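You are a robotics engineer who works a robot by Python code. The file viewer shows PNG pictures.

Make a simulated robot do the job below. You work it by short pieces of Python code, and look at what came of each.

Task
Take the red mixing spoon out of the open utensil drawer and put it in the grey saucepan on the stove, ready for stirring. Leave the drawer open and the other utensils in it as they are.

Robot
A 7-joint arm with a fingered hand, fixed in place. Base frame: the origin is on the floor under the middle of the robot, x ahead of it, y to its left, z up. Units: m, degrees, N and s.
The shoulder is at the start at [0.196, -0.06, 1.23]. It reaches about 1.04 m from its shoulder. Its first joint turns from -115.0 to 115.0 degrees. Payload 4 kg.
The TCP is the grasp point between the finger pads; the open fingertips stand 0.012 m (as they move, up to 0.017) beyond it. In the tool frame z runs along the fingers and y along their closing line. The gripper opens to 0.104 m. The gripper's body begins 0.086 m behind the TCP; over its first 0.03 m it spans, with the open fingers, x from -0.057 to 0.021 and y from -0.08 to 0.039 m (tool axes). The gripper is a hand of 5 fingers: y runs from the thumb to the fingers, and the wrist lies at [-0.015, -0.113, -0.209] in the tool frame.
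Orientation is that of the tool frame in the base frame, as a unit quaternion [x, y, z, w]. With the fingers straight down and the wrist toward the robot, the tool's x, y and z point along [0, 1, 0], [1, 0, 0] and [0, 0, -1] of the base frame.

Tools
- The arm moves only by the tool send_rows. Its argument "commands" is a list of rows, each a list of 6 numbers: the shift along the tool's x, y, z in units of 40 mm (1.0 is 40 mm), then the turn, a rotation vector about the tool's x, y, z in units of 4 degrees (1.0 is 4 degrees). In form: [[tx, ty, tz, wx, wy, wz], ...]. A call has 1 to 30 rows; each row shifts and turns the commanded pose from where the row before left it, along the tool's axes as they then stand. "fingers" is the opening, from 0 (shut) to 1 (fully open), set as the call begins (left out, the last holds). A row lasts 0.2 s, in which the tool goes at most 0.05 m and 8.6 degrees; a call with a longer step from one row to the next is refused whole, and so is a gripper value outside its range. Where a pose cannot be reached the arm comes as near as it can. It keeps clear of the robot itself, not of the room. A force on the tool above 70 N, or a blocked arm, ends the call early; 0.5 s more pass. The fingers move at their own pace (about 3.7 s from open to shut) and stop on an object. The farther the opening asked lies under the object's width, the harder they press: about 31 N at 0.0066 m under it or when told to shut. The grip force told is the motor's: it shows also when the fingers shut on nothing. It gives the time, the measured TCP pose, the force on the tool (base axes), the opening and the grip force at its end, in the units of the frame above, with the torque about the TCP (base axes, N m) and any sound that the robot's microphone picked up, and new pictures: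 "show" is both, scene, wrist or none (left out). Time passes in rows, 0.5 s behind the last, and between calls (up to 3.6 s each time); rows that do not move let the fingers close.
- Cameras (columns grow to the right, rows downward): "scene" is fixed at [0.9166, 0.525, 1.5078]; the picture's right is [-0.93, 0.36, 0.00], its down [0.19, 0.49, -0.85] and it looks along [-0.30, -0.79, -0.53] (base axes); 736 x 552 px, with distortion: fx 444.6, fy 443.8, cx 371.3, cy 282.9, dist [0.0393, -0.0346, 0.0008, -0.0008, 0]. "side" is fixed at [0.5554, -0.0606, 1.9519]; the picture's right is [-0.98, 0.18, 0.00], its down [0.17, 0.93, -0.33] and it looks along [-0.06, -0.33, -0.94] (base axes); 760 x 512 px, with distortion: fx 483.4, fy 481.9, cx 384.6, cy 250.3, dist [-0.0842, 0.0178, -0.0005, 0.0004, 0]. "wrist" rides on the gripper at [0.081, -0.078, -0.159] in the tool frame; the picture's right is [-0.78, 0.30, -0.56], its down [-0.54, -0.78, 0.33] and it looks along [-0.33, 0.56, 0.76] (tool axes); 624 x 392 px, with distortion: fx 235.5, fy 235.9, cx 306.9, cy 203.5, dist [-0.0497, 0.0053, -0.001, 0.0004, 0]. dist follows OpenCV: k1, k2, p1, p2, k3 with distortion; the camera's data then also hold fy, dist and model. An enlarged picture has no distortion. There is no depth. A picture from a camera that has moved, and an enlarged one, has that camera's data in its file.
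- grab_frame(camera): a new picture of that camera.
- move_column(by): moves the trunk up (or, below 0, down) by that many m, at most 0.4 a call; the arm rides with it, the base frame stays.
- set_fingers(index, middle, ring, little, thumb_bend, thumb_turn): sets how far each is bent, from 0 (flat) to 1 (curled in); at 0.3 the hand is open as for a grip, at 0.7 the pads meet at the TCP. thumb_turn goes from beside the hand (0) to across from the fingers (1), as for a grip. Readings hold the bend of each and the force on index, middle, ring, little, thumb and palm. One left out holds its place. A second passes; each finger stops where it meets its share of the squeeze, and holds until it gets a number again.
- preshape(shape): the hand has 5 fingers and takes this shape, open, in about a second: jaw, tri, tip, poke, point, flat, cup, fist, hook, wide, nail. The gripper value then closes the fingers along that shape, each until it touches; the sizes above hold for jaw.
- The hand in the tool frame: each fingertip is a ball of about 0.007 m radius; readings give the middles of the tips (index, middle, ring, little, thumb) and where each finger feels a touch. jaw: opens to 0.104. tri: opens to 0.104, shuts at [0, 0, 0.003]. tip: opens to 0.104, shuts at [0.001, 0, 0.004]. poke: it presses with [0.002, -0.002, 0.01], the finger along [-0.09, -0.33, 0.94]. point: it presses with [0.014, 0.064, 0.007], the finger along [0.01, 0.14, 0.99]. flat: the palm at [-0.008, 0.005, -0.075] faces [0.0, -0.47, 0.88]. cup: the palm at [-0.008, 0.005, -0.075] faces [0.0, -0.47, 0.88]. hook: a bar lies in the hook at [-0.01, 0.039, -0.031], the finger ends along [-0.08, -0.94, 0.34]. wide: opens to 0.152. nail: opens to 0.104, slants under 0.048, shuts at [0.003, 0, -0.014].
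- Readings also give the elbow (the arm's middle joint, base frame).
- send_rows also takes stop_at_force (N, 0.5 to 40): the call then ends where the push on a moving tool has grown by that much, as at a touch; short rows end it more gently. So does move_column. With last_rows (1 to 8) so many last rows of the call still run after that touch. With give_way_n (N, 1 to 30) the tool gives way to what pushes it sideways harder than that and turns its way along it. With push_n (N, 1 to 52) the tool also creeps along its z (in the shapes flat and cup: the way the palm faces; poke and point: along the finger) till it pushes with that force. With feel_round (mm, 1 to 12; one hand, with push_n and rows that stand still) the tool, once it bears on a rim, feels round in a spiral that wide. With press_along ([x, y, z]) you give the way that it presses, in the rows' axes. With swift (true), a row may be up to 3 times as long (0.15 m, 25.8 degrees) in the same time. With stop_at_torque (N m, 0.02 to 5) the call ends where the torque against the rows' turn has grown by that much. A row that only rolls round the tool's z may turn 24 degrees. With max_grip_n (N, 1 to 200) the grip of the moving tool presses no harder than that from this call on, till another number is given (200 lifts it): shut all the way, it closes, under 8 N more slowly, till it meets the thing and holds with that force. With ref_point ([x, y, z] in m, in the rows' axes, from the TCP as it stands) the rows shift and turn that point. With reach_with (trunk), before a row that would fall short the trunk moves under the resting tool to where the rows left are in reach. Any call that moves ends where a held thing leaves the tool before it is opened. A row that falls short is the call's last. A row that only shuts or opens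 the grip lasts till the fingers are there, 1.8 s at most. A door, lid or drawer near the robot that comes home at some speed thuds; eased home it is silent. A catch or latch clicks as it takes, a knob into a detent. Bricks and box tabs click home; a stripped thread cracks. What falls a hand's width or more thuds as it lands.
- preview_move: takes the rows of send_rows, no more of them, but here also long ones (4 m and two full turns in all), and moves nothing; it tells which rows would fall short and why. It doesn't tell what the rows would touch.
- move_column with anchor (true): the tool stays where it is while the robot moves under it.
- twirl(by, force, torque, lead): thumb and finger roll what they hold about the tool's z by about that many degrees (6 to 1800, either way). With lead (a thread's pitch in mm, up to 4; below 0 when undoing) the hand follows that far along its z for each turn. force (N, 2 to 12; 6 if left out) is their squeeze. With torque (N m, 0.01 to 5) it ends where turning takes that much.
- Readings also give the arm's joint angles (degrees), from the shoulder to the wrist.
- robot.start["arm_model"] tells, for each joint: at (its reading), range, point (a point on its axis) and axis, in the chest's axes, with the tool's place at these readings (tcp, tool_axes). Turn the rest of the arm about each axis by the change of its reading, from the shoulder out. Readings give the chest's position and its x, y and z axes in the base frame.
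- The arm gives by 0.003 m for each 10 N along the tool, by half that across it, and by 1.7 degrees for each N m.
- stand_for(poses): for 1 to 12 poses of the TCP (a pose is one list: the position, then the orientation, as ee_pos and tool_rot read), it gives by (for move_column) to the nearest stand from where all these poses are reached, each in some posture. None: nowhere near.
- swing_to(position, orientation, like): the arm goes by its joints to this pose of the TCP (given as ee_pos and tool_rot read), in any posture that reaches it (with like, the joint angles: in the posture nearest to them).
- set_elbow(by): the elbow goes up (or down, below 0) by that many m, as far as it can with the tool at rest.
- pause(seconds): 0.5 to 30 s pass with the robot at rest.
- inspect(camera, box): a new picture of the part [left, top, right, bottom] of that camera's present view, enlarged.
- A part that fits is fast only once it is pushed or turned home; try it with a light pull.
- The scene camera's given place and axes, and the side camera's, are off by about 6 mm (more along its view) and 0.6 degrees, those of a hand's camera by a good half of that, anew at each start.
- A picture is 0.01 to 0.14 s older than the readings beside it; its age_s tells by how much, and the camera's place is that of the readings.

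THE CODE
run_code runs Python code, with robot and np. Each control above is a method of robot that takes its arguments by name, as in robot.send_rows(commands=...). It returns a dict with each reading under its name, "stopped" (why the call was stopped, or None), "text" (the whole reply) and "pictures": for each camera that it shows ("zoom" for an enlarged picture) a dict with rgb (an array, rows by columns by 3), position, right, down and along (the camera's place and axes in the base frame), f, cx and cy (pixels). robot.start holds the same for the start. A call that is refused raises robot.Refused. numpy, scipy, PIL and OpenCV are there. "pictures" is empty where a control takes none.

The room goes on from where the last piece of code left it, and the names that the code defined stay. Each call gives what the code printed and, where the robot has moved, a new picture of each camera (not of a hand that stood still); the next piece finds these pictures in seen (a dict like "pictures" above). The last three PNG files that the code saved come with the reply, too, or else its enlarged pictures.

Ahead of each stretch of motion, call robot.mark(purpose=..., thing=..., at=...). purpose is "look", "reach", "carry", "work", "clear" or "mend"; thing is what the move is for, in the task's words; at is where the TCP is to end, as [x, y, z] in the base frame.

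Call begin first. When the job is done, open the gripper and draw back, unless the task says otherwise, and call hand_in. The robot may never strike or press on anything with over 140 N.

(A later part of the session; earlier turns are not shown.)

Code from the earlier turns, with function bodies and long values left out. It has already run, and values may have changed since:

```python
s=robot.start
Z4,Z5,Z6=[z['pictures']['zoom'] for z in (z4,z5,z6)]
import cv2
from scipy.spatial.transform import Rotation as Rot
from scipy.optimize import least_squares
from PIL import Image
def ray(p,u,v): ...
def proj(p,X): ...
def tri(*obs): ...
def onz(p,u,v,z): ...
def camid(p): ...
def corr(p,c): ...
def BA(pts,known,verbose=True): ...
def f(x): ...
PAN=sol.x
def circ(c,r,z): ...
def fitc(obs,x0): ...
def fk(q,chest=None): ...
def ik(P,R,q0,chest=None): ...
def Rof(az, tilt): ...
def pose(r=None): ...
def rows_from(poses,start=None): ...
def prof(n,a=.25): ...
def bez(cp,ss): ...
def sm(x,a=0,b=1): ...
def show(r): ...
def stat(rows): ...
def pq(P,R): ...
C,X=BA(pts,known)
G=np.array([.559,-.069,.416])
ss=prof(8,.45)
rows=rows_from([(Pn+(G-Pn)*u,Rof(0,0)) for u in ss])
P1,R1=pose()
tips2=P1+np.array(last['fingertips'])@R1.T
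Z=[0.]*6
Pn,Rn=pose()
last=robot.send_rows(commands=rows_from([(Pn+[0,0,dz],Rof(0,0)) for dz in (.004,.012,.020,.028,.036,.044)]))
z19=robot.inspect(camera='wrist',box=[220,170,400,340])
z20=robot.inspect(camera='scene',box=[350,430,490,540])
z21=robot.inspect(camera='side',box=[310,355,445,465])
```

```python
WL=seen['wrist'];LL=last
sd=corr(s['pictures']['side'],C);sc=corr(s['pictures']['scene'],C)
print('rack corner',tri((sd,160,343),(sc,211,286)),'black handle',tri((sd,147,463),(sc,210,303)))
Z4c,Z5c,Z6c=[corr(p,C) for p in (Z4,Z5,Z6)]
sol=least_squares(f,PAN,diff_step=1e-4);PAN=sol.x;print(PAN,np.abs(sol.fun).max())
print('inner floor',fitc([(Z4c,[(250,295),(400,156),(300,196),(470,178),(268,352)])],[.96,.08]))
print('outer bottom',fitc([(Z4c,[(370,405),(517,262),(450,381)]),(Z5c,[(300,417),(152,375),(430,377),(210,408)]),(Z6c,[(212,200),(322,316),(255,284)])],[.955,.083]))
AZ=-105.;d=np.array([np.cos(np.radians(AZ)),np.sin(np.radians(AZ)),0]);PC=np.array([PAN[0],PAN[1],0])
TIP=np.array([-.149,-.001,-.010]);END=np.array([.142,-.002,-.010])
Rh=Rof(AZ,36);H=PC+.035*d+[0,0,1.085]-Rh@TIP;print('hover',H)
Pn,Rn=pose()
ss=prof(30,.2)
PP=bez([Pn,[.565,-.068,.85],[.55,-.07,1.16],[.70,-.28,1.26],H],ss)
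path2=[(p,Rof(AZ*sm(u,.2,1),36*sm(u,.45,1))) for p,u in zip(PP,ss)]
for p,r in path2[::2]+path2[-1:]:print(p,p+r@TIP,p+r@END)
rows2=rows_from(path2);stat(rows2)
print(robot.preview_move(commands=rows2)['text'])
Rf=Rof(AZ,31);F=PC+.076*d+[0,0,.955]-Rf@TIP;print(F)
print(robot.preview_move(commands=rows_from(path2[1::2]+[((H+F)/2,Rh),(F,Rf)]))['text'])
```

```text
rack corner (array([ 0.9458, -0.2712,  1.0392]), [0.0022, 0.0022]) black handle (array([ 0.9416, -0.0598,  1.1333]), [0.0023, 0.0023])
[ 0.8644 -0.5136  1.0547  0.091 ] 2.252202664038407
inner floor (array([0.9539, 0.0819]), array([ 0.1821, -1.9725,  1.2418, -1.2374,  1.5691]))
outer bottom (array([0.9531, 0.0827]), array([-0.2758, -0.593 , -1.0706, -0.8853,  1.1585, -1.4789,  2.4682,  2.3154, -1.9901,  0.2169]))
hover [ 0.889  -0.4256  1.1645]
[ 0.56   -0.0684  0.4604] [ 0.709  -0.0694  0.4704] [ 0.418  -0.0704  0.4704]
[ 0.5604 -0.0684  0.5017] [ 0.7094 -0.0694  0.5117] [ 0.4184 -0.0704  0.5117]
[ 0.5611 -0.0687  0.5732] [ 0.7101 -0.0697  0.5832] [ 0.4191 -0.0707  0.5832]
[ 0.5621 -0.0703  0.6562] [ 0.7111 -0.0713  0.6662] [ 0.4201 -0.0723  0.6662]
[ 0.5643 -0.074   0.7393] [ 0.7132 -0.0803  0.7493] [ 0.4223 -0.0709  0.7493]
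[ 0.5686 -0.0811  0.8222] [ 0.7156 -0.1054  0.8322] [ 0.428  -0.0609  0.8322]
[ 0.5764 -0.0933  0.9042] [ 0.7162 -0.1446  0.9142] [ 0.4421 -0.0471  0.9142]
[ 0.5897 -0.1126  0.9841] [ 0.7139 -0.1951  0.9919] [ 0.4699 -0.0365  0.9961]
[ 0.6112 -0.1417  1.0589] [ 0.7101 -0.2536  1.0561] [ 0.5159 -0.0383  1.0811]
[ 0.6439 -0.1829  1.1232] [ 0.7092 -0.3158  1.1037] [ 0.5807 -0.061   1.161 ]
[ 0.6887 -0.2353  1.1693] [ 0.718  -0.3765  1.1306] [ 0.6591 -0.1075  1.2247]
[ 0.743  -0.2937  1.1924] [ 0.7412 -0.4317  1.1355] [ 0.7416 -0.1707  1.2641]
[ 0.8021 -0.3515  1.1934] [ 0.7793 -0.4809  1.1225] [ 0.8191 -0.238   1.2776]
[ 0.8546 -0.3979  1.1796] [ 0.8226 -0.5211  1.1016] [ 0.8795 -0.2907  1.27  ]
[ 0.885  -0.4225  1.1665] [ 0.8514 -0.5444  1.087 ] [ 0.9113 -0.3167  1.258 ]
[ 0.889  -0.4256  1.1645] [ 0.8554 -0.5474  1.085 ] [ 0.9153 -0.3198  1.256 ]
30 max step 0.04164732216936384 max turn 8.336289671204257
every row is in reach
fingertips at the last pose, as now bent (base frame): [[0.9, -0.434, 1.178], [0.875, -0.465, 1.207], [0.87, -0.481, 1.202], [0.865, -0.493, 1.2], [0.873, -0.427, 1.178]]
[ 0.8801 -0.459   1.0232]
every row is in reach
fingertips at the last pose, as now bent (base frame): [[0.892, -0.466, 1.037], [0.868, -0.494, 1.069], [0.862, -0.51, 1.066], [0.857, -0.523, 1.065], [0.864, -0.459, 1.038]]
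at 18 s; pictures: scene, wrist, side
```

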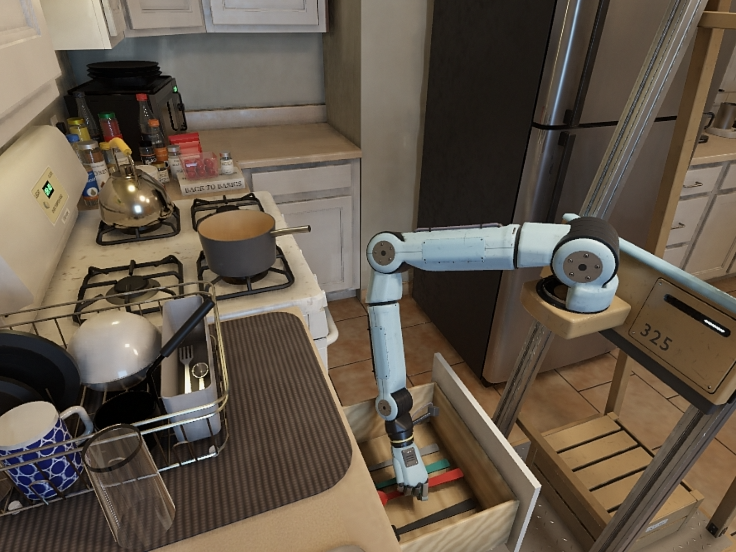

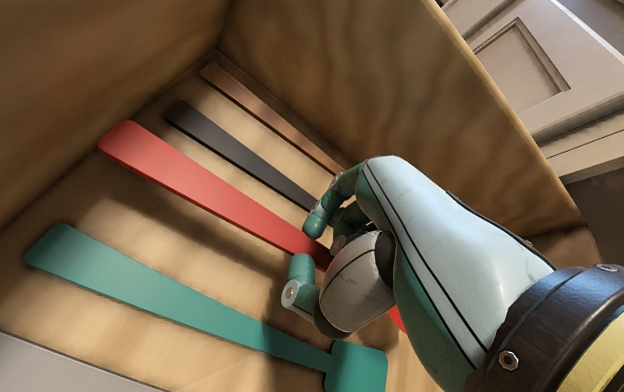

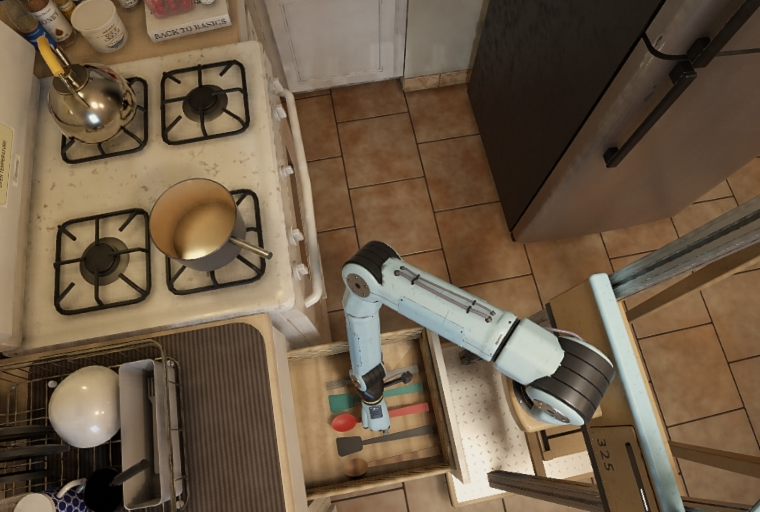

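```python
PP=bez([Pn,[.578,-.068,.85],[.54,-.07,1.17],[.70,-.28,1.28],H],ss)
path2=[(p,Rof(AZ*sm(u,.2,1),36*sm(u,.5,1))) for p,u in zip(PP,ss)]
rows2=rows_from(path2);stat(rows2)
pv=robot.preview_move(commands=rows2)['text'];print(pv)
if pv.startswith('every row'):
    robot.mark(purpose='carry',thing='red mixing spoon',at=[float(v) for v in H])
    last=robot.send_rows(commands=rows2);print(last['text'])
    z22=robot.inspect(camera='scene',box=[150,110,350,300]);Z22=z22['pictures']['zoom']
    z23=robot.inspect(camera='side',box=[90,150,290,310]);Z23=z23['pictures']['zoom']
```

```text
30 max step 0.04211536317745395 max turn 8.323261831468933
every row is in reach
fingertips at the last pose, as now bent (base frame): [[0.9, -0.434, 1.178], [0.875, -0.465, 1.207], [0.87, -0.481, 1.202], [0.865, -0.493, 1.2], [0.873, -0.427, 1.179]]
t: 25.0
ee_pos: [0.8892, -0.4264, 1.1629]
tool_rot: [0.752, 0.581, 0.246, -0.191]
contact_force: [0.2, -0.4, -0.8]
wrist_torque: [-0.01, 0.03, -0.04]
finger_gap: 0.0132
grasp_force: 7.8
shape: nail
bend: [0.73, 1.0, 1.0, 1.0, 0.5, 1.0]
finger forces: [7.2, 0.0, 0.1, 0.0, 7.1, 0.1]
fingertips: [[0.0024, 0.0122, -0.0146], [-0.0096, -0.0031, -0.0594], [-0.0255, -0.0039, -0.0648], [-0.0374, -0.0054, -0.0714], [0.0018, -0.0147, -0.0148]]
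touch: [[-0.0001, 0.0076, -0.0097], -, -, -, [0.0014, -0.0104, -0.0094]]
joint angles: [55.2, 46.8, 28.6, 58.1, 27.5, 56.2, -23.3]
elbow: [0.4256, -0.3231, 1.3564]
joints allow a turn about the tool's z of: [80.0, -50.0]
trunk travel left (down, up): [-0.626, 0.284]
chest position: [0.2219, -0.0028, 1.092]
chest axes: [[1.0, 0.0, -0.001], [0.0, 1.0, 0.0011], [0.001, -0.0011, 1.0]]
at 25 s; pictures: scene, wrist, side, 052_zoom.png, 053_zoom.png
```

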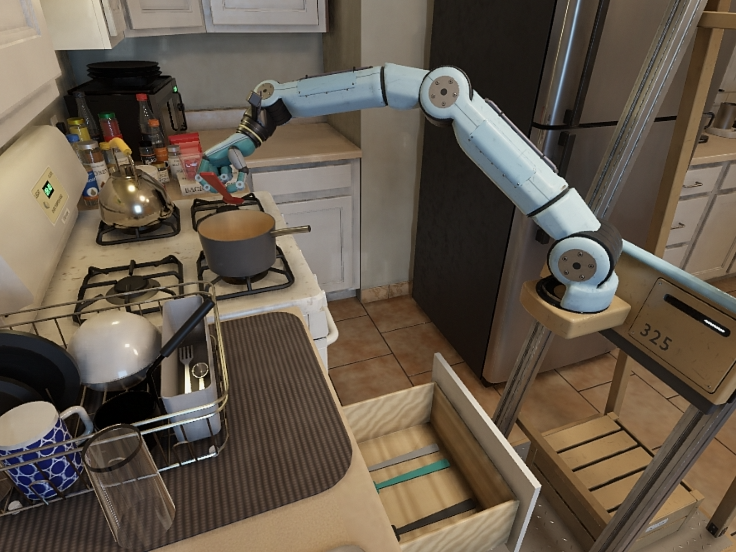

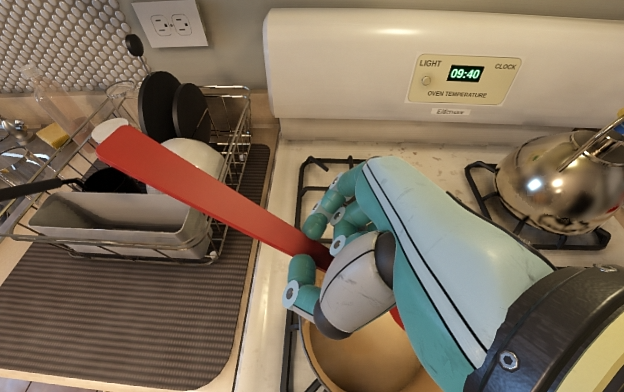

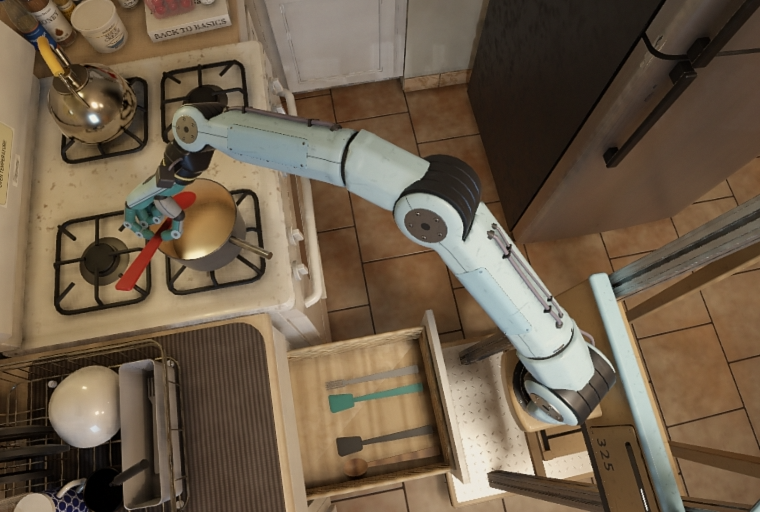

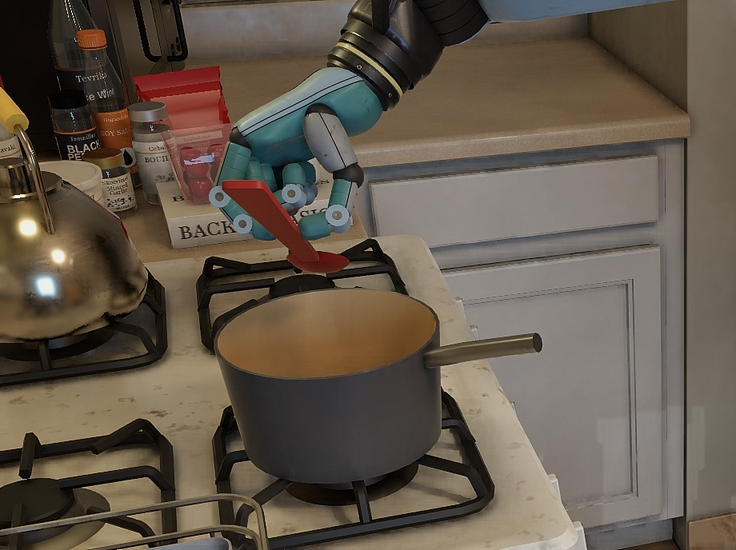

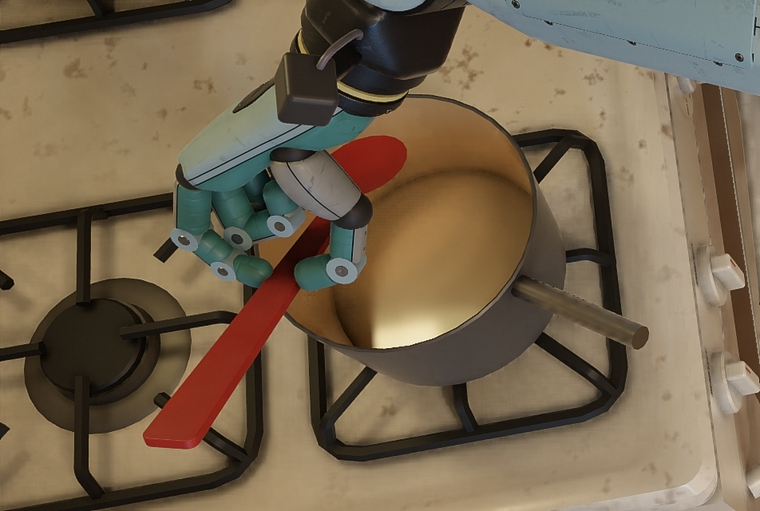

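```python
LH=last;WH=seen['wrist'];Ph,Rh=pose()
z24=robot.inspect(camera='scene',box=[175,145,275,220]);Z24=z24['pictures']['zoom']
z25=robot.inspect(camera='wrist',box=[270,250,470,392]);Z25=z25['pictures']['zoom']
c22,c23,c24,c25,cW=[corr(p,C) for p in (Z22,Z23,Z24,Z25,WH)]
E,e=tri((c22,243,181),(c23,169,438),(cW,109,134));print('end',E,e,Rh.T@(E-Ph))
def outline():
    th=np.linspace(0,2*np.pi,30)
    b=np.stack([-.1117+.0373*np.cos(th),.025*np.sin(th),0*th],1)
    xs=np.linspace(-.074,.142,12);w=.0065+(xs+.074)/.216*.0065
    return np.vstack([b,np.stack([xs,w,0*xs],1),np.stack([xs,-w,0*xs],1)])+[0,-.001,-.0135]
for i,p in enumerate((c24,c23,c25)):
    im=p['rgb'].copy()
    for u,v in proj(p,Ph+outline()@Rh.T):cv2.circle(im,(int(round(u)),int(round(v))),1,(255,255,0),-1)
    for u,v in proj(p,Ph+np.array(last['fingertips'])[[0,4]]@Rh.T):cv2.circle(im,(int(round(u)),int(round(v))),2,(255,255,255),-1)
    for u,v in proj(p,circ(PAN,PAN[3],PAN[2])):cv2.circle(im,(int(round(u)),int(round(v))),1,(0,255,0),-1)
    for u,v in proj(p,circ(PAN,.081,.955)):cv2.circle(im,(int(round(u)),int(round(v))),1,(0,255,255),-1)
    Image.fromarray(im).save(f'ov{i}.png')
```

```text
end [ 0.9116 -0.3172  1.2511] [0.0019, 0.0015, 0.0019] [ 0.1419 -0.006  -0.0052]
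at 25 s; pictures: ov0.png, ov1.png, ov2.png
```

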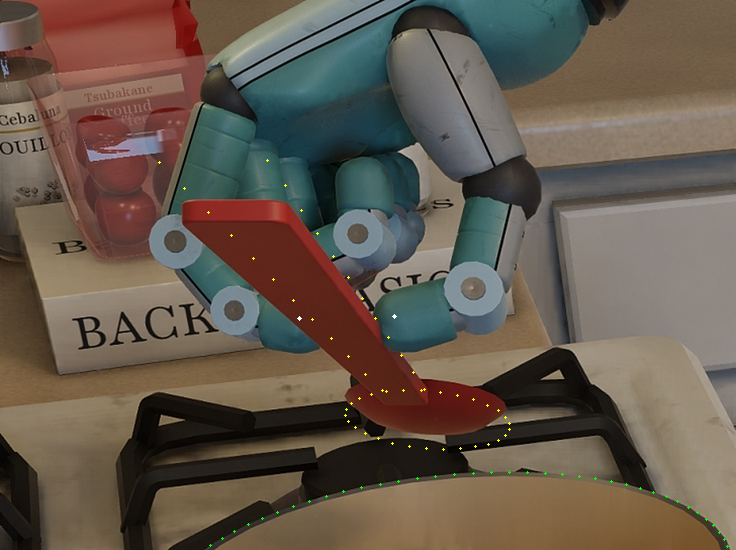

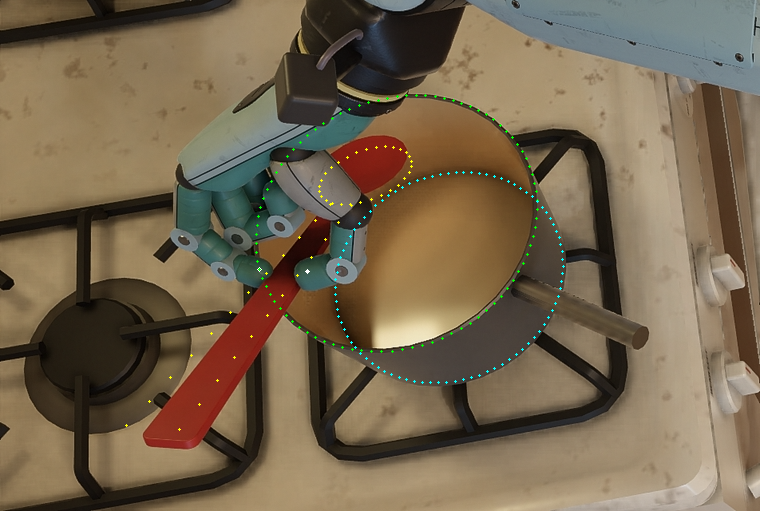

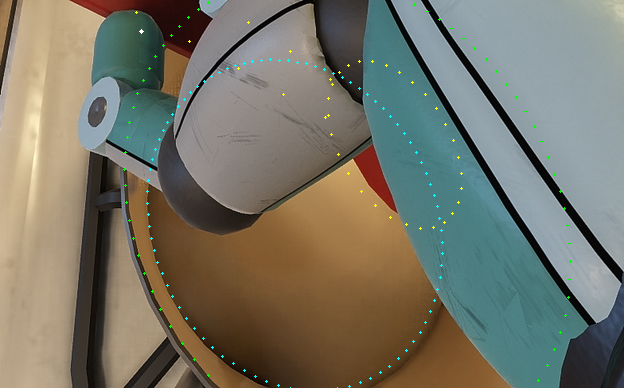

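```python
O=np.array([0,-.0013,-.0098])
def Rs(x):return Rot.from_euler('zy',[x[0],x[1]],degrees=True).as_matrix()
def g(x):
    W=lambda p:Ph+Rh@(O+[x[2],0,0]+Rs(x)@np.array(p))
    r=[]
    for p,pt,uv in((c24,[.142,0,-.0035],(236,201)),(c23,[.142,0,-.0035],(169,438)),(cW,[.142,0,-.0035],(109,134)),(c24,[-.1117,0,x[3]],(427,407)),(c23,[-.149,0,x[3]],(402,143))):
        r+=list((proj(p,W(pt))[0]-uv)/p['f']*np.linalg.norm(W(pt)-p['position'])*1000)
    return r
so=least_squares(g,[0,0,0,0],x_scale=[1,1,.001,.001]);print(so.x,so.fun)
xs_=so.x;RS=Rs(xs_);OS=O+[xs_[2],0,0];TIPs=np.array([-.149,0,xs_[3]])
def toolpose(tip_d,tip_z,tilt):
    Rw=Rof(AZ,tilt);R=Rw@RS.T
    return PC+tip_d*d+[0,0,tip_z]-Rw@TIPs-R@OS,R
def gap(P,R):
    a=P+R@(OS+RS@[0,0,.0035]);u=R@RS[:,0];t=(-.089-(a-PC)@d)/(u@d);return (a+t*u)[2]-PAN[2],t
for tilt in (31,32,33,34):
    P,R=toolpose(.073,.957,tilt);print(tilt,P,gap(P,R))
tipw=Ph+Rh@(OS+RS@TIPs);print(tipw,(tipw-PC)@d,np.degrees(np.arcsin((Rh@RS)[2,0])))
```

```text
[-0.6618 -3.3627 -0.0008  0.0016] [ -3.5226  -1.5678  -3.5955   1.1039   5.8642   0.3822  -0.5747   3.5139 -11.0143  -1.2897]
31 [ 0.8812 -0.4559  1.0274] (np.float64(-0.0026574364083358226), np.float64(0.03882763877523004))
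32 [ 0.8809 -0.4571  1.0297] (np.float64(0.0012076138234828893), np.float64(0.04081330080597625))
33 [ 0.8806 -0.4584  1.032 ] (np.float64(0.005157201656957433), np.float64(0.04290159554203841))
34 [ 0.8802 -0.4597  1.0343] (np.float64(0.009196643234525403), np.float64(0.04509729957852738))
[ 0.8566 -0.5529  1.088 ] 0.03995885112485789 32.92708965165458
at 25 s; pictures: none, as the robot has not moved
```

```python
def g(x):
    W=lambda p:Ph+Rh@(O+[x[2],0,0]+Rs(x)@np.array(p))
    r=[]
    for p,pt,uv,w in((c24,[.142,0,-.0035],(236,201),1),(c23,[.142,0,-.0035],(169,438),1),(cW,[.142,0,-.0035],(109,134),.4),(c24,[-.1117,0,x[3]],(427,407),1),(c23,[-.149,0,x[3]],(385,136),1)):
        r+=list(w*(proj(p,W(pt))[0]-uv)/p['f']*np.linalg.norm(W(pt)-p['position'])*1000)
    return r
so=least_squares(g,[0,0,0,0],x_scale=[1,1,.001,.001]);print(so.x,so.fun)
xs_=so.x;RS=Rs(xs_);OS=O+[xs_[2],0,0];TIPs=np.array([-.149,0,xs_[3]])
for tilt in (31,32,33,34):
    P,R=toolpose(.073,.957,tilt);print(tilt,P,gap(P,R))
tipw=Ph+Rh@(OS+RS@TIPs);print(tipw,(tipw-PC)@d,np.degrees(np.arcsin((Rh@RS)[2,0])))
ol=(outline()-[0,-.001,-.0135])@RS.T+OS
for i,p in enumerate((c24,c23,cW)):
    im=p['rgb'].copy()
    for u,v in proj(p,Ph+ol@Rh.T):cv2.circle(im,(int(round(u)),int(round(v))),1,(255,255,0),-1)
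    Image.fromarray(im).save(f'ov{i}.png')
```

```text
[-1.3051 -3.5026 -0.0024 -0.0013] [-1.2186 -0.6486 -0.6957  0.3315  2.5881  1.2882 -1.7306  0.641  -1.0112 -0.3829]
31 [ 0.882  -0.4532  1.0259] (np.float64(-0.006036886700809152), np.float64(0.037087093202340354))
32 [ 0.8817 -0.4544  1.0282] (np.float64(-0.0022081762693020313), np.float64(0.039003207833232675))
33 [ 0.8814 -0.4556  1.0306] (np.float64(0.0017032181790912482), np.float64(0.04102042131369538))
34 [ 0.881  -0.4569  1.0329] (np.float64(0.005702526223485327), np.float64(0.0431434141420573))
[ 0.8574 -0.5563  1.0898] 0.04300780963266401 32.781259029654734
at 25 s; pictures: ov0.png, ov1.png, ov2.png
```

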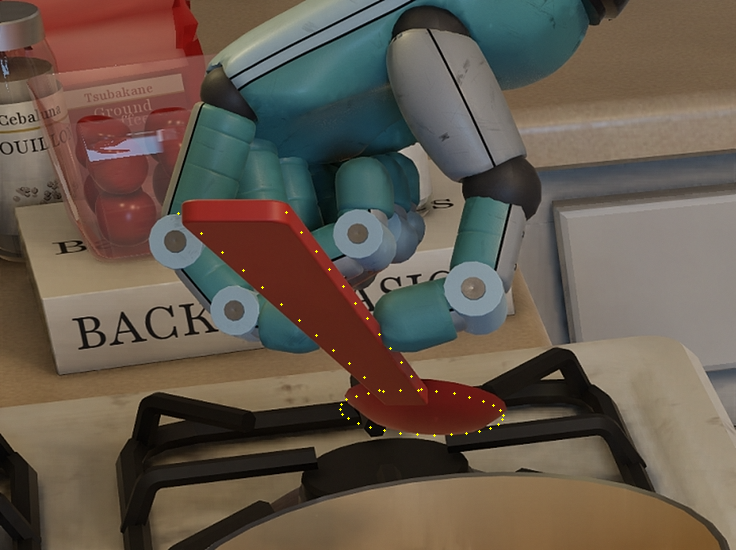

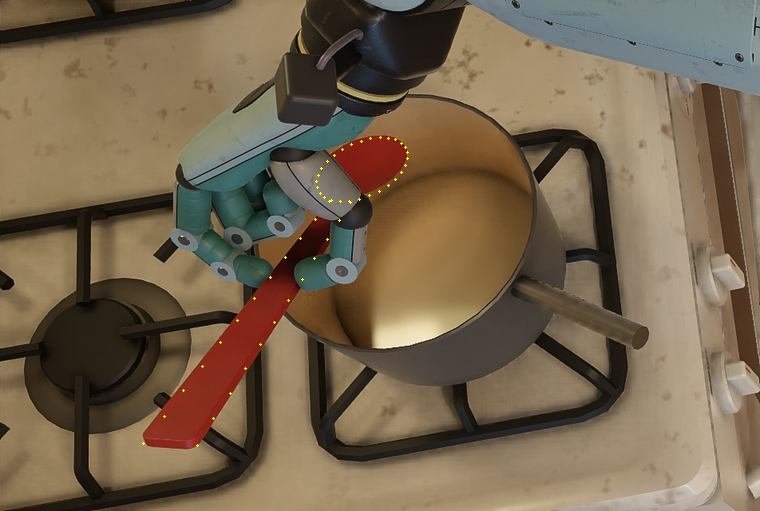

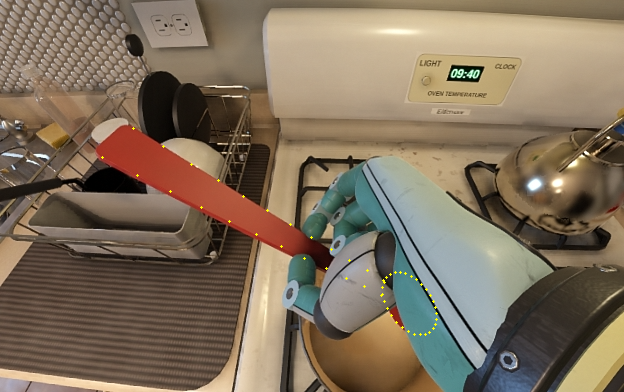

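```python
Pa,Ra=toolpose(.073,.970,33.5);Pb,Rb=toolpose(.073,.953,33.5)
robot.mark(purpose='carry',thing='red mixing spoon',at=[float(v) for v in Pb])
Pn,Rn=pose();ss=prof(10,.4)
PP=bez([Pn,Pa+[0,0,.07],Pa],ss);rv=Rot.from_matrix(Rn.T@Ra).as_rotvec()
rows=rows_from([(p,Rn@Rot.from_rotvec(rv*u).as_matrix()) for p,u in zip(PP,ss)]);stat(rows)
last=robot.send_rows(commands=rows);show(last)
if last['stopped'] is None and np.linalg.norm(last['contact_force'])<2.5:
    Pn,Rn=pose()
    last=robot.send_rows(commands=rows_from([(Pn+(Pb-Pn)*u,Rb) for u in np.linspace(0,1,9)[1:]]),stop_at_force=2.0);print(last['text'])
z22=robot.inspect(camera='scene',box=[165,160,325,300]);Z22=z22['pictures']['zoom']
z23=robot.inspect(camera='side',box=[110,160,290,310]);Z23=z23['pictures']['zoom']
z25=robot.inspect(camera='wrist',box=[190,140,470,392]);Z25=z25['pictures']['zoom']
print(Pa,Pb)
```

```text
10 max step 0.01737507972585835 max turn 0.24921972186309602
stopped None
t 28.0
ee_pos [0.8825, -0.4552, 1.0471]
tool_rot [0.757, 0.571, 0.25, -0.195]
contact_force [1.1, -0.7, -0.4]
wrist_torque [-0.01, -0.01, 0.01]
finger_gap 0.0132
grasp_force 8.2
bend [0.73, 1.0, 1.0, 1.0, 0.5, 1.0]
finger forces [7.2, 0.0, 0.0, 0.0, 7.1, 0.1]
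fingertips [[0.0024, 0.0122, -0.0146], [-0.0096, -0.0031, -0.0594], [-0.0255, -0.0039, -0.0648], [-0.0374, -0.0054, -0.0714], [0.0018, -0.0147, -0.0148]]
joint angles [58.4, 54.2, 29.9, 63.3, 29.1, 48.4, -31.8]
elbow [0.4289, -0.3593, 1.3087]
chest position [0.2219, -0.0029, 1.092]
t: 30.6
ee_pos: [0.8793, -0.4565, 1.0299]
tool_rot: [0.76, 0.566, 0.251, -0.195]
contact_force: [-0.7, -0.8, 0.6]
wrist_torque: [0.02, 0.0, 0.03]
finger_gap: 0.0131
grasp_force: 7.6
shape: nail
bend: [0.74, 1.0, 1.0, 1.0, 0.5, 1.0]
finger forces: [7.7, 0.0, 0.1, 0.0, 7.9, 0.0]
fingertips: [[0.0024, 0.0122, -0.0146], [-0.0096, -0.0031, -0.0594], [-0.0255, -0.0039, -0.0648], [-0.0374, -0.0054, -0.0714], [0.0023, -0.0162, -0.0154]]
touch: [[-0.0013, 0.0076, -0.0084], -, -, -, [0.0013, -0.0104, -0.0098]]
joint angles: [59.0, 55.0, 30.2, 64.8, 29.5, 46.5, -33.2]
elbow: [0.4282, -0.3628, 1.305]
joints allow a turn about the tool's z of: [100.0, -50.0]
trunk travel left (down, up): [-0.626, 0.284]
chest position: [0.2218, -0.0029, 1.092]
chest axes: [[1.0, 0.0, -0.001], [0.0, 1.0, 0.0012], [0.001, -0.0012, 1.0]]
stopped in row 8: the force on the tool changed by as much as was asked; the commanded pose now lies on the row's line, as far along as the tool got
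[ 0.8812 -0.4562  1.0447] [ 0.8812 -0.4562  1.0277]
at 31 s; pictures: scene, wrist, side, 059_zoom.png, 060_zoom.png, 061_zoom.png
```

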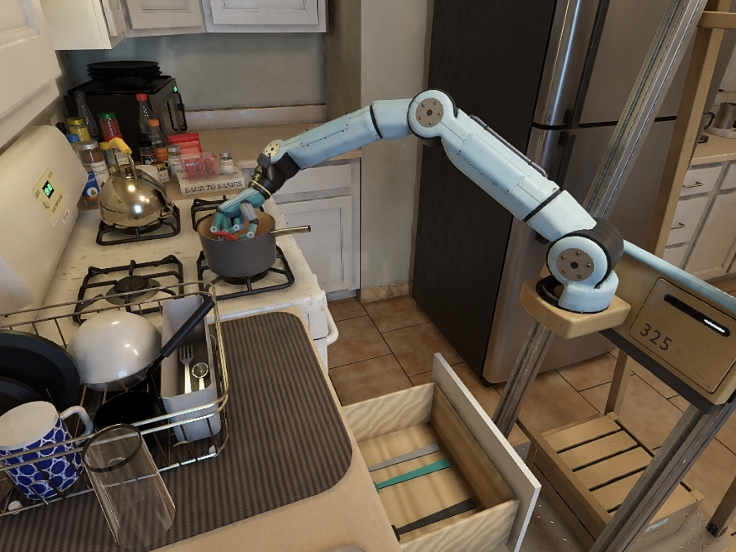

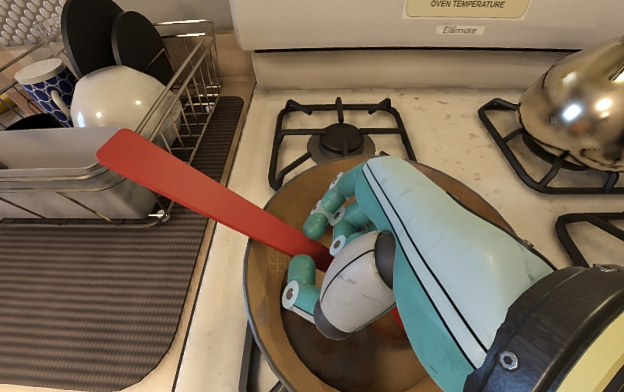

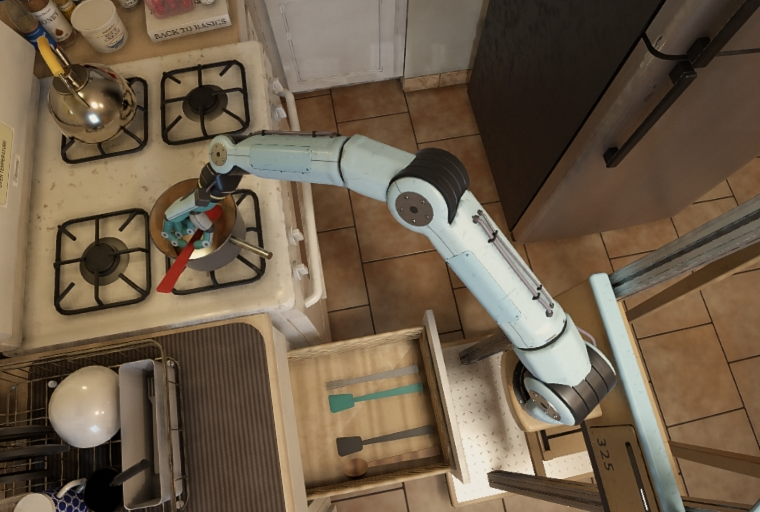

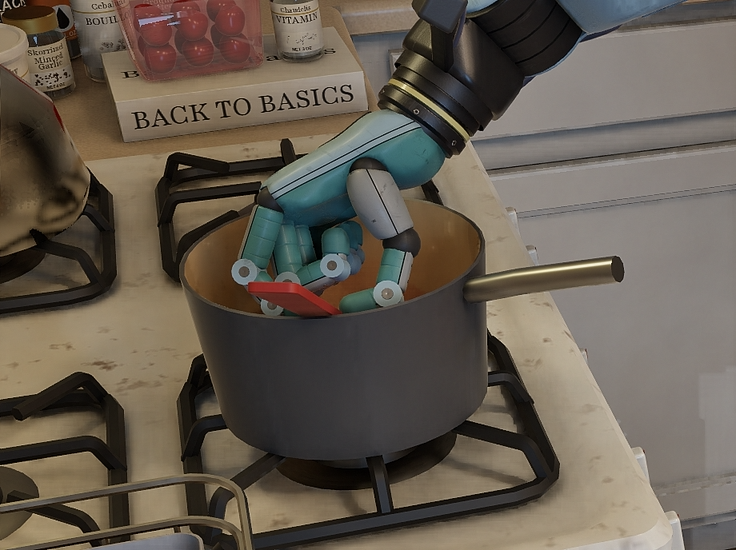

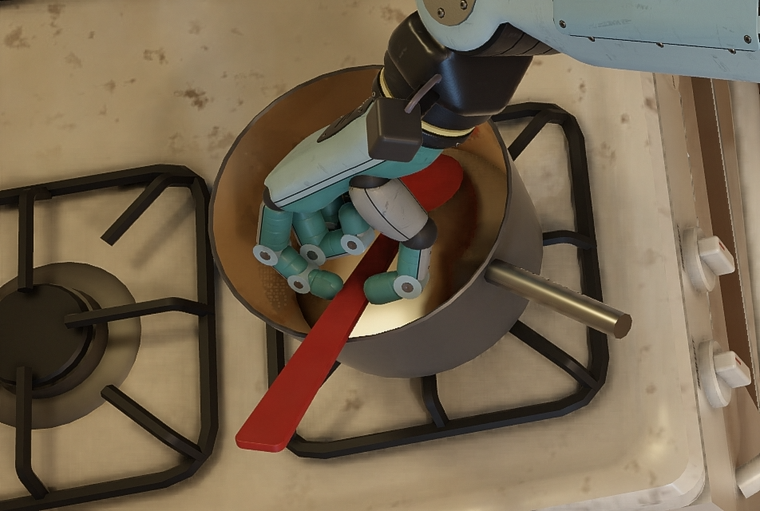

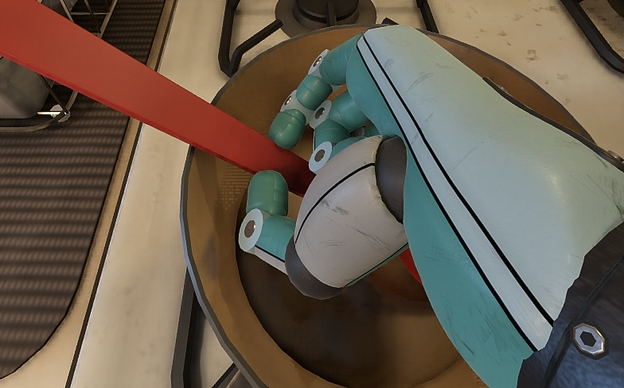

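```python
Pn,Rn=pose()
robot.mark(purpose='clear',thing='red mixing spoon',at=[float(v) for v in Pn])
last=robot.send_rows(commands=[Z]*3,fingers=.29);print(last['text'])
z22=robot.inspect(camera='scene',box=[165,160,325,300]);Z22=z22['pictures']['zoom']
z23=robot.inspect(camera='side',box=[110,160,290,310]);Z23=z23['pictures']['zoom']
```

```text
t: 32.5
ee_pos: [0.8795, -0.4564, 1.03]
tool_rot: [0.76, 0.566, 0.251, -0.195]
contact_force: [0.0, -0.4, -0.1]
mean force: [-0.21, -0.04, 0.1]
wrist_torque: [0.01, -0.01, 0.02]
finger_gap: 0.0304
grasp_force: 0.1
shape: nail
bend: [0.7, 0.93, 0.95, 0.97, 0.5, 1.0]
finger forces: [0.1, 0.0, 0.1, 0.0, 0.0, 0.0]
fingertips: [[0.0018, 0.0221, -0.0143], [-0.0095, -0.0037, -0.0481], [-0.0249, -0.0073, -0.0553], [-0.0372, -0.0083, -0.0618], [0.0026, -0.0229, -0.0152]]
joint angles: [59.0, 55.0, 30.2, 64.8, 29.5, 46.5, -33.1]
elbow: [0.4282, -0.3628, 1.305]
joints allow a turn about the tool's z of: [100.0, -50.0]
trunk travel left (down, up): [-0.626, 0.284]
chest position: [0.2219, -0.0029, 1.092]
chest axes: [[1.0, 0.0, -0.001], [0.0, 1.0, 0.0012], [0.001, -0.0012, 1.0]]
at 32 s; pictures: scene, wrist, side, 064_zoom.png, 065_zoom.png
```

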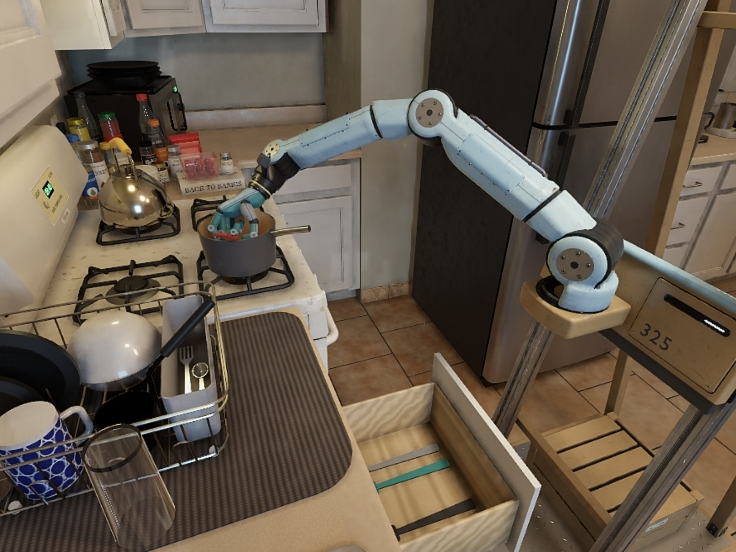

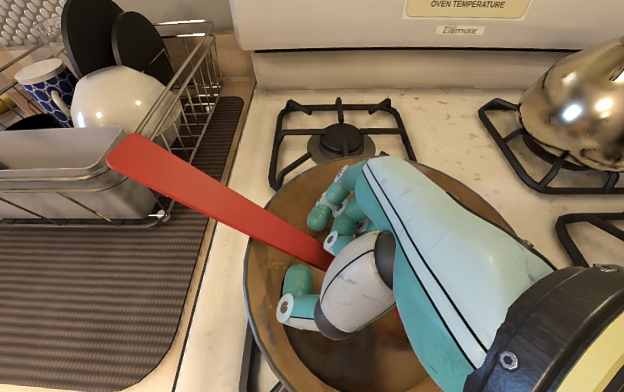

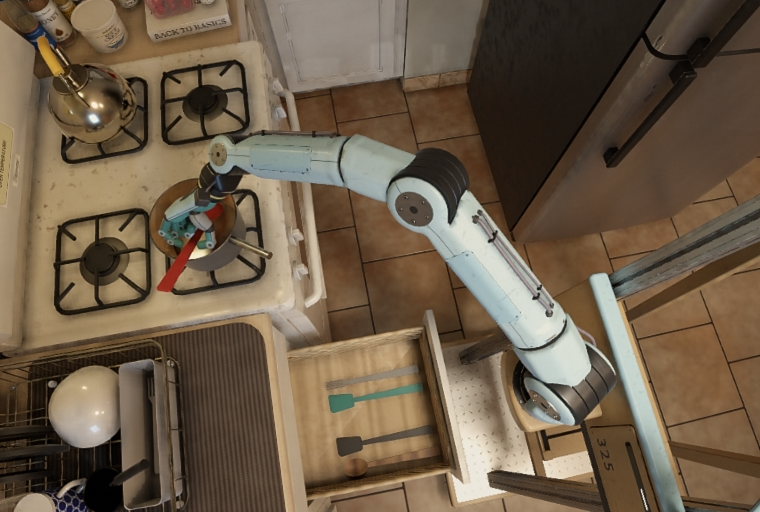

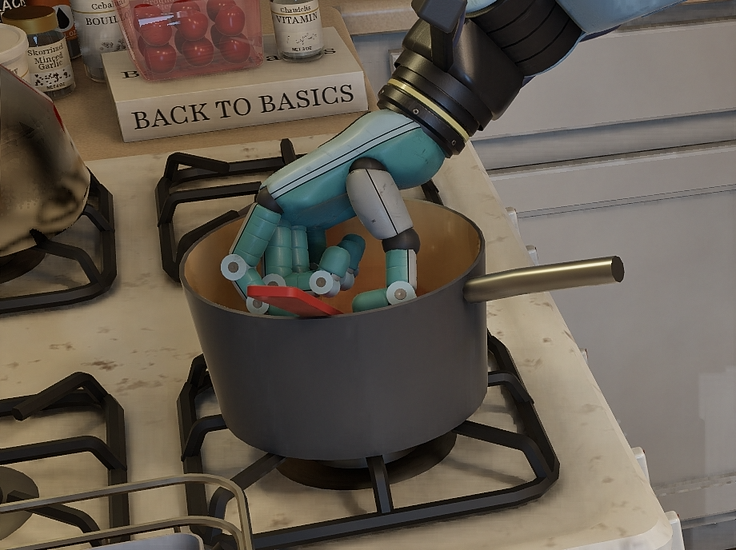

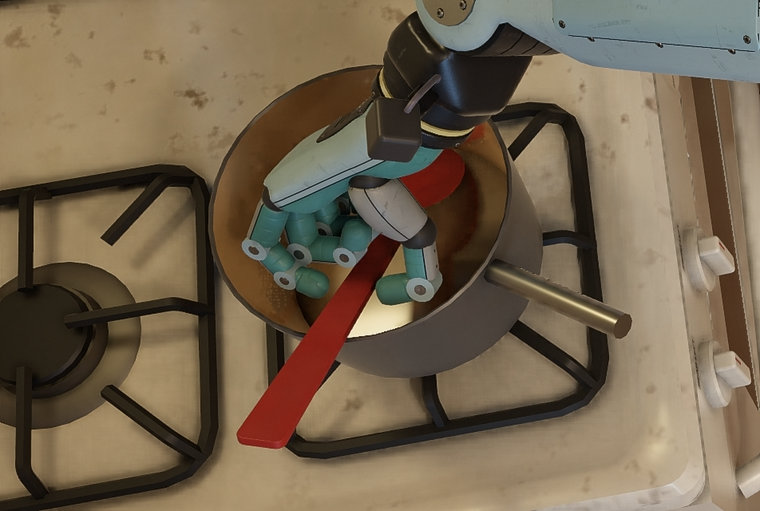

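```python
Pn,Rn=pose()
U=Pn+.03*d+[0,0,.09];B=np.array([.60,-.49,1.22])
pa=[(p,Rn) for p in bez([Pn,Pn-.04*Rn[:,2],U],prof(7,.4))]
ss=prof(13,.35);rv=Rot.from_matrix(Rn.T@Rof(-100,20)).as_rotvec()
pb=[(p,Rn@Rot.from_rotvec(rv*u).as_matrix()) for p,u in zip(bez([U,U+[-.02,0,.09],B],ss),ss)]
pv=robot.preview_move(commands=rows_from(pa+pb))['text'];print(pv)
if pv.startswith('every row'):
    robot.mark(purpose='clear',thing='red mixing spoon',at=[float(v) for v in B])
    last=robot.send_rows(commands=rows_from(pa));print(last['text'])
    if last['stopped'] is None:
        last=robot.send_rows(commands=rows_from(pb),fingers=1);print(last['text'])
z22=robot.inspect(camera='scene',box=[180,190,330,305]);Z22=z22['pictures']['zoom']
z23=robot.inspect(camera='side',box=[130,160,290,300]);Z23=z23['pictures']['zoom']
z26=robot.inspect(camera='side',box=[300,340,460,500])
```

```text
every row is in reach
fingertips at the last pose, as now bent (base frame): [[0.622, -0.496, 1.233], [0.592, -0.513, 1.261], [0.586, -0.529, 1.262], [0.583, -0.543, 1.265], [0.577, -0.488, 1.234]]
t: 34.4
ee_pos: [0.8723, -0.4852, 1.1204]
tool_rot: [0.76, 0.566, 0.251, -0.195]
contact_force: [0.1, -0.7, -0.1]
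wrist_torque: [0.03, -0.02, 0.01]
finger_gap: 0.0304
grasp_force: 0.0
shape: nail
bend: [0.7, 0.93, 0.95, 0.96, 0.5, 1.0]
finger forces: [0.1, 0.1, 0.0, 0.0, 0.0, 0.1]
fingertips: [[0.0018, 0.0221, -0.0143], [-0.0095, -0.0037, -0.0481], [-0.0249, -0.0073, -0.0553], [-0.0372, -0.0083, -0.0618], [0.0026, -0.0229, -0.0152]]
joint angles: [57.9, 52.7, 27.9, 53.2, 27.4, 58.3, -25.8]
elbow: [0.4278, -0.3549, 1.3214]
joints allow a turn about the tool's z of: [80.0, -40.0]
trunk travel left (down, up): [-0.626, 0.284]
chest position: [0.2219, -0.0029, 1.092]
chest axes: [[1.0, 0.0, -0.001], [0.0, 1.0, 0.0012], [0.001, -0.0012, 1.0]]
t: 37.4
ee_pos: [0.6011, -0.4882, 1.2185]
tool_rot: [0.755, 0.633, 0.132, -0.111]
contact_force: [0.5, 0.1, 0.1]
wrist_torque: [0.02, -0.01, 0.0]
finger_gap: 0.0939
grasp_force: 0.0
shape: nail
bend: [0.32, 0.93, 0.95, 0.96, 0.35, 0.97]
finger forces: [0.0, 0.0, 0.0, 0.0, 0.0, 0.0]
fingertips: [[-0.0002, 0.056, 0.0024], [-0.0095, -0.0037, -0.0481], [-0.0249, -0.0073, -0.0553], [-0.0372, -0.0083, -0.0618], [0.0007, -0.0588, 0.0009]]
joint angles: [85.0, 21.7, 30.4, 86.5, 31.6, 64.0, -52.5]
elbow: [0.2584, -0.2458, 1.4729]
joints allow a turn about the tool's z of: [150.0, -80.0]
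trunk travel left (down, up): [-0.626, 0.284]
chest position: [0.2216, -0.0027, 1.0921]
chest axes: [[1.0, 0.0, -0.0007], [0.0, 1.0, 0.001], [0.0007, -0.001, 1.0]]
at 37 s; pictures: scene, wrist, side, 070_zoom.png, 071_zoom.png, 072_zoom.png
```

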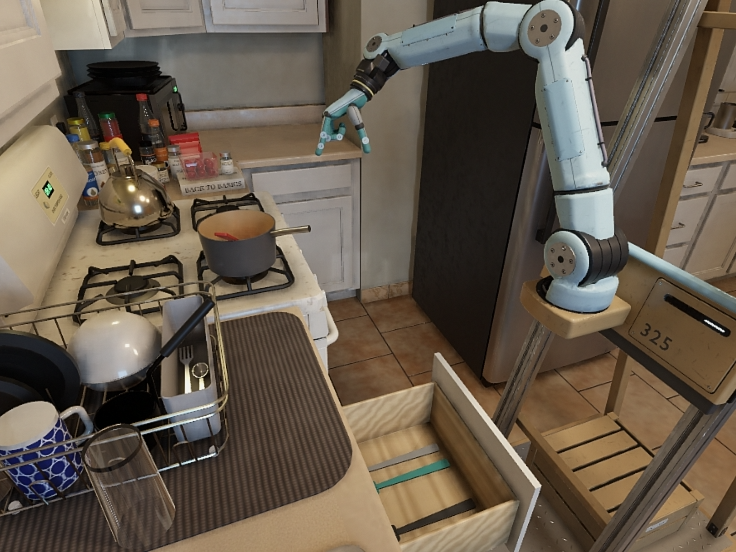

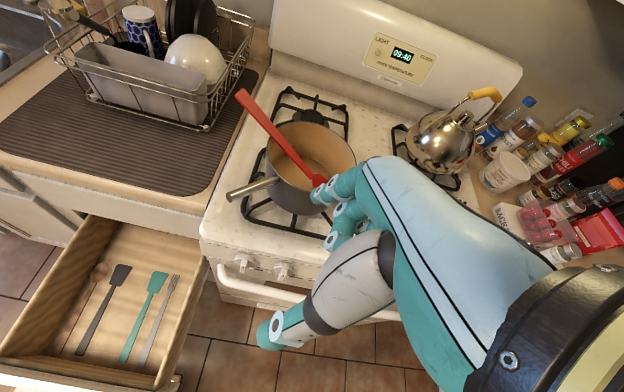

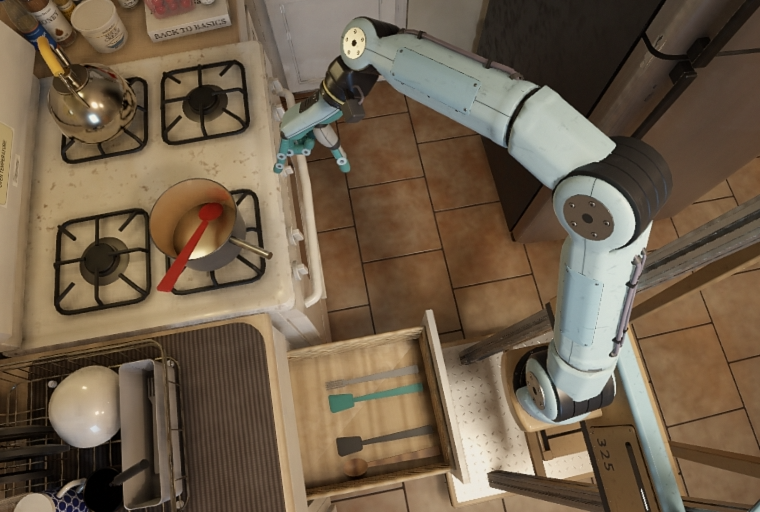

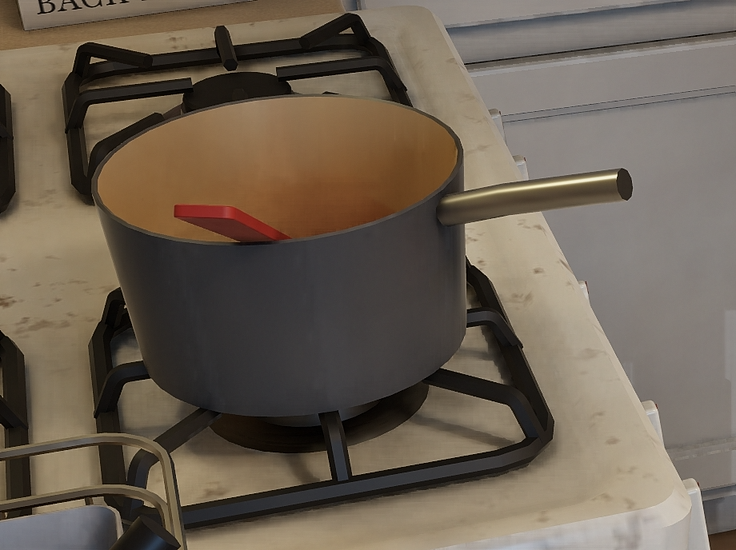

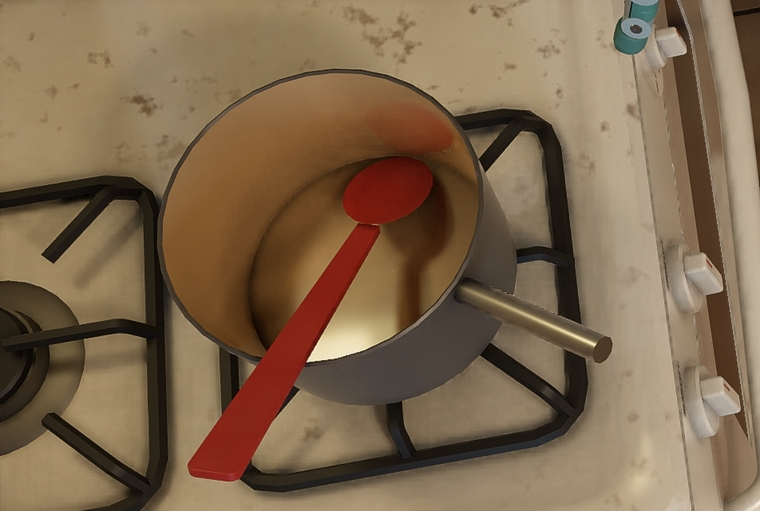

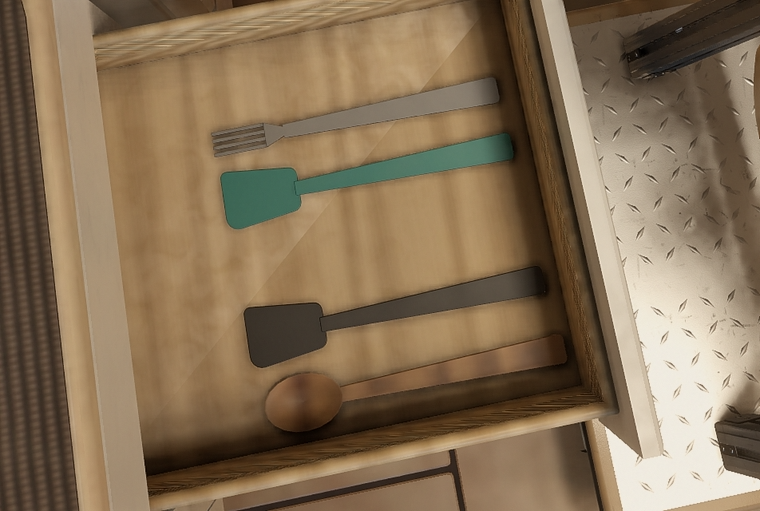

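Request:
hand_in()

```text
Handed in.
```

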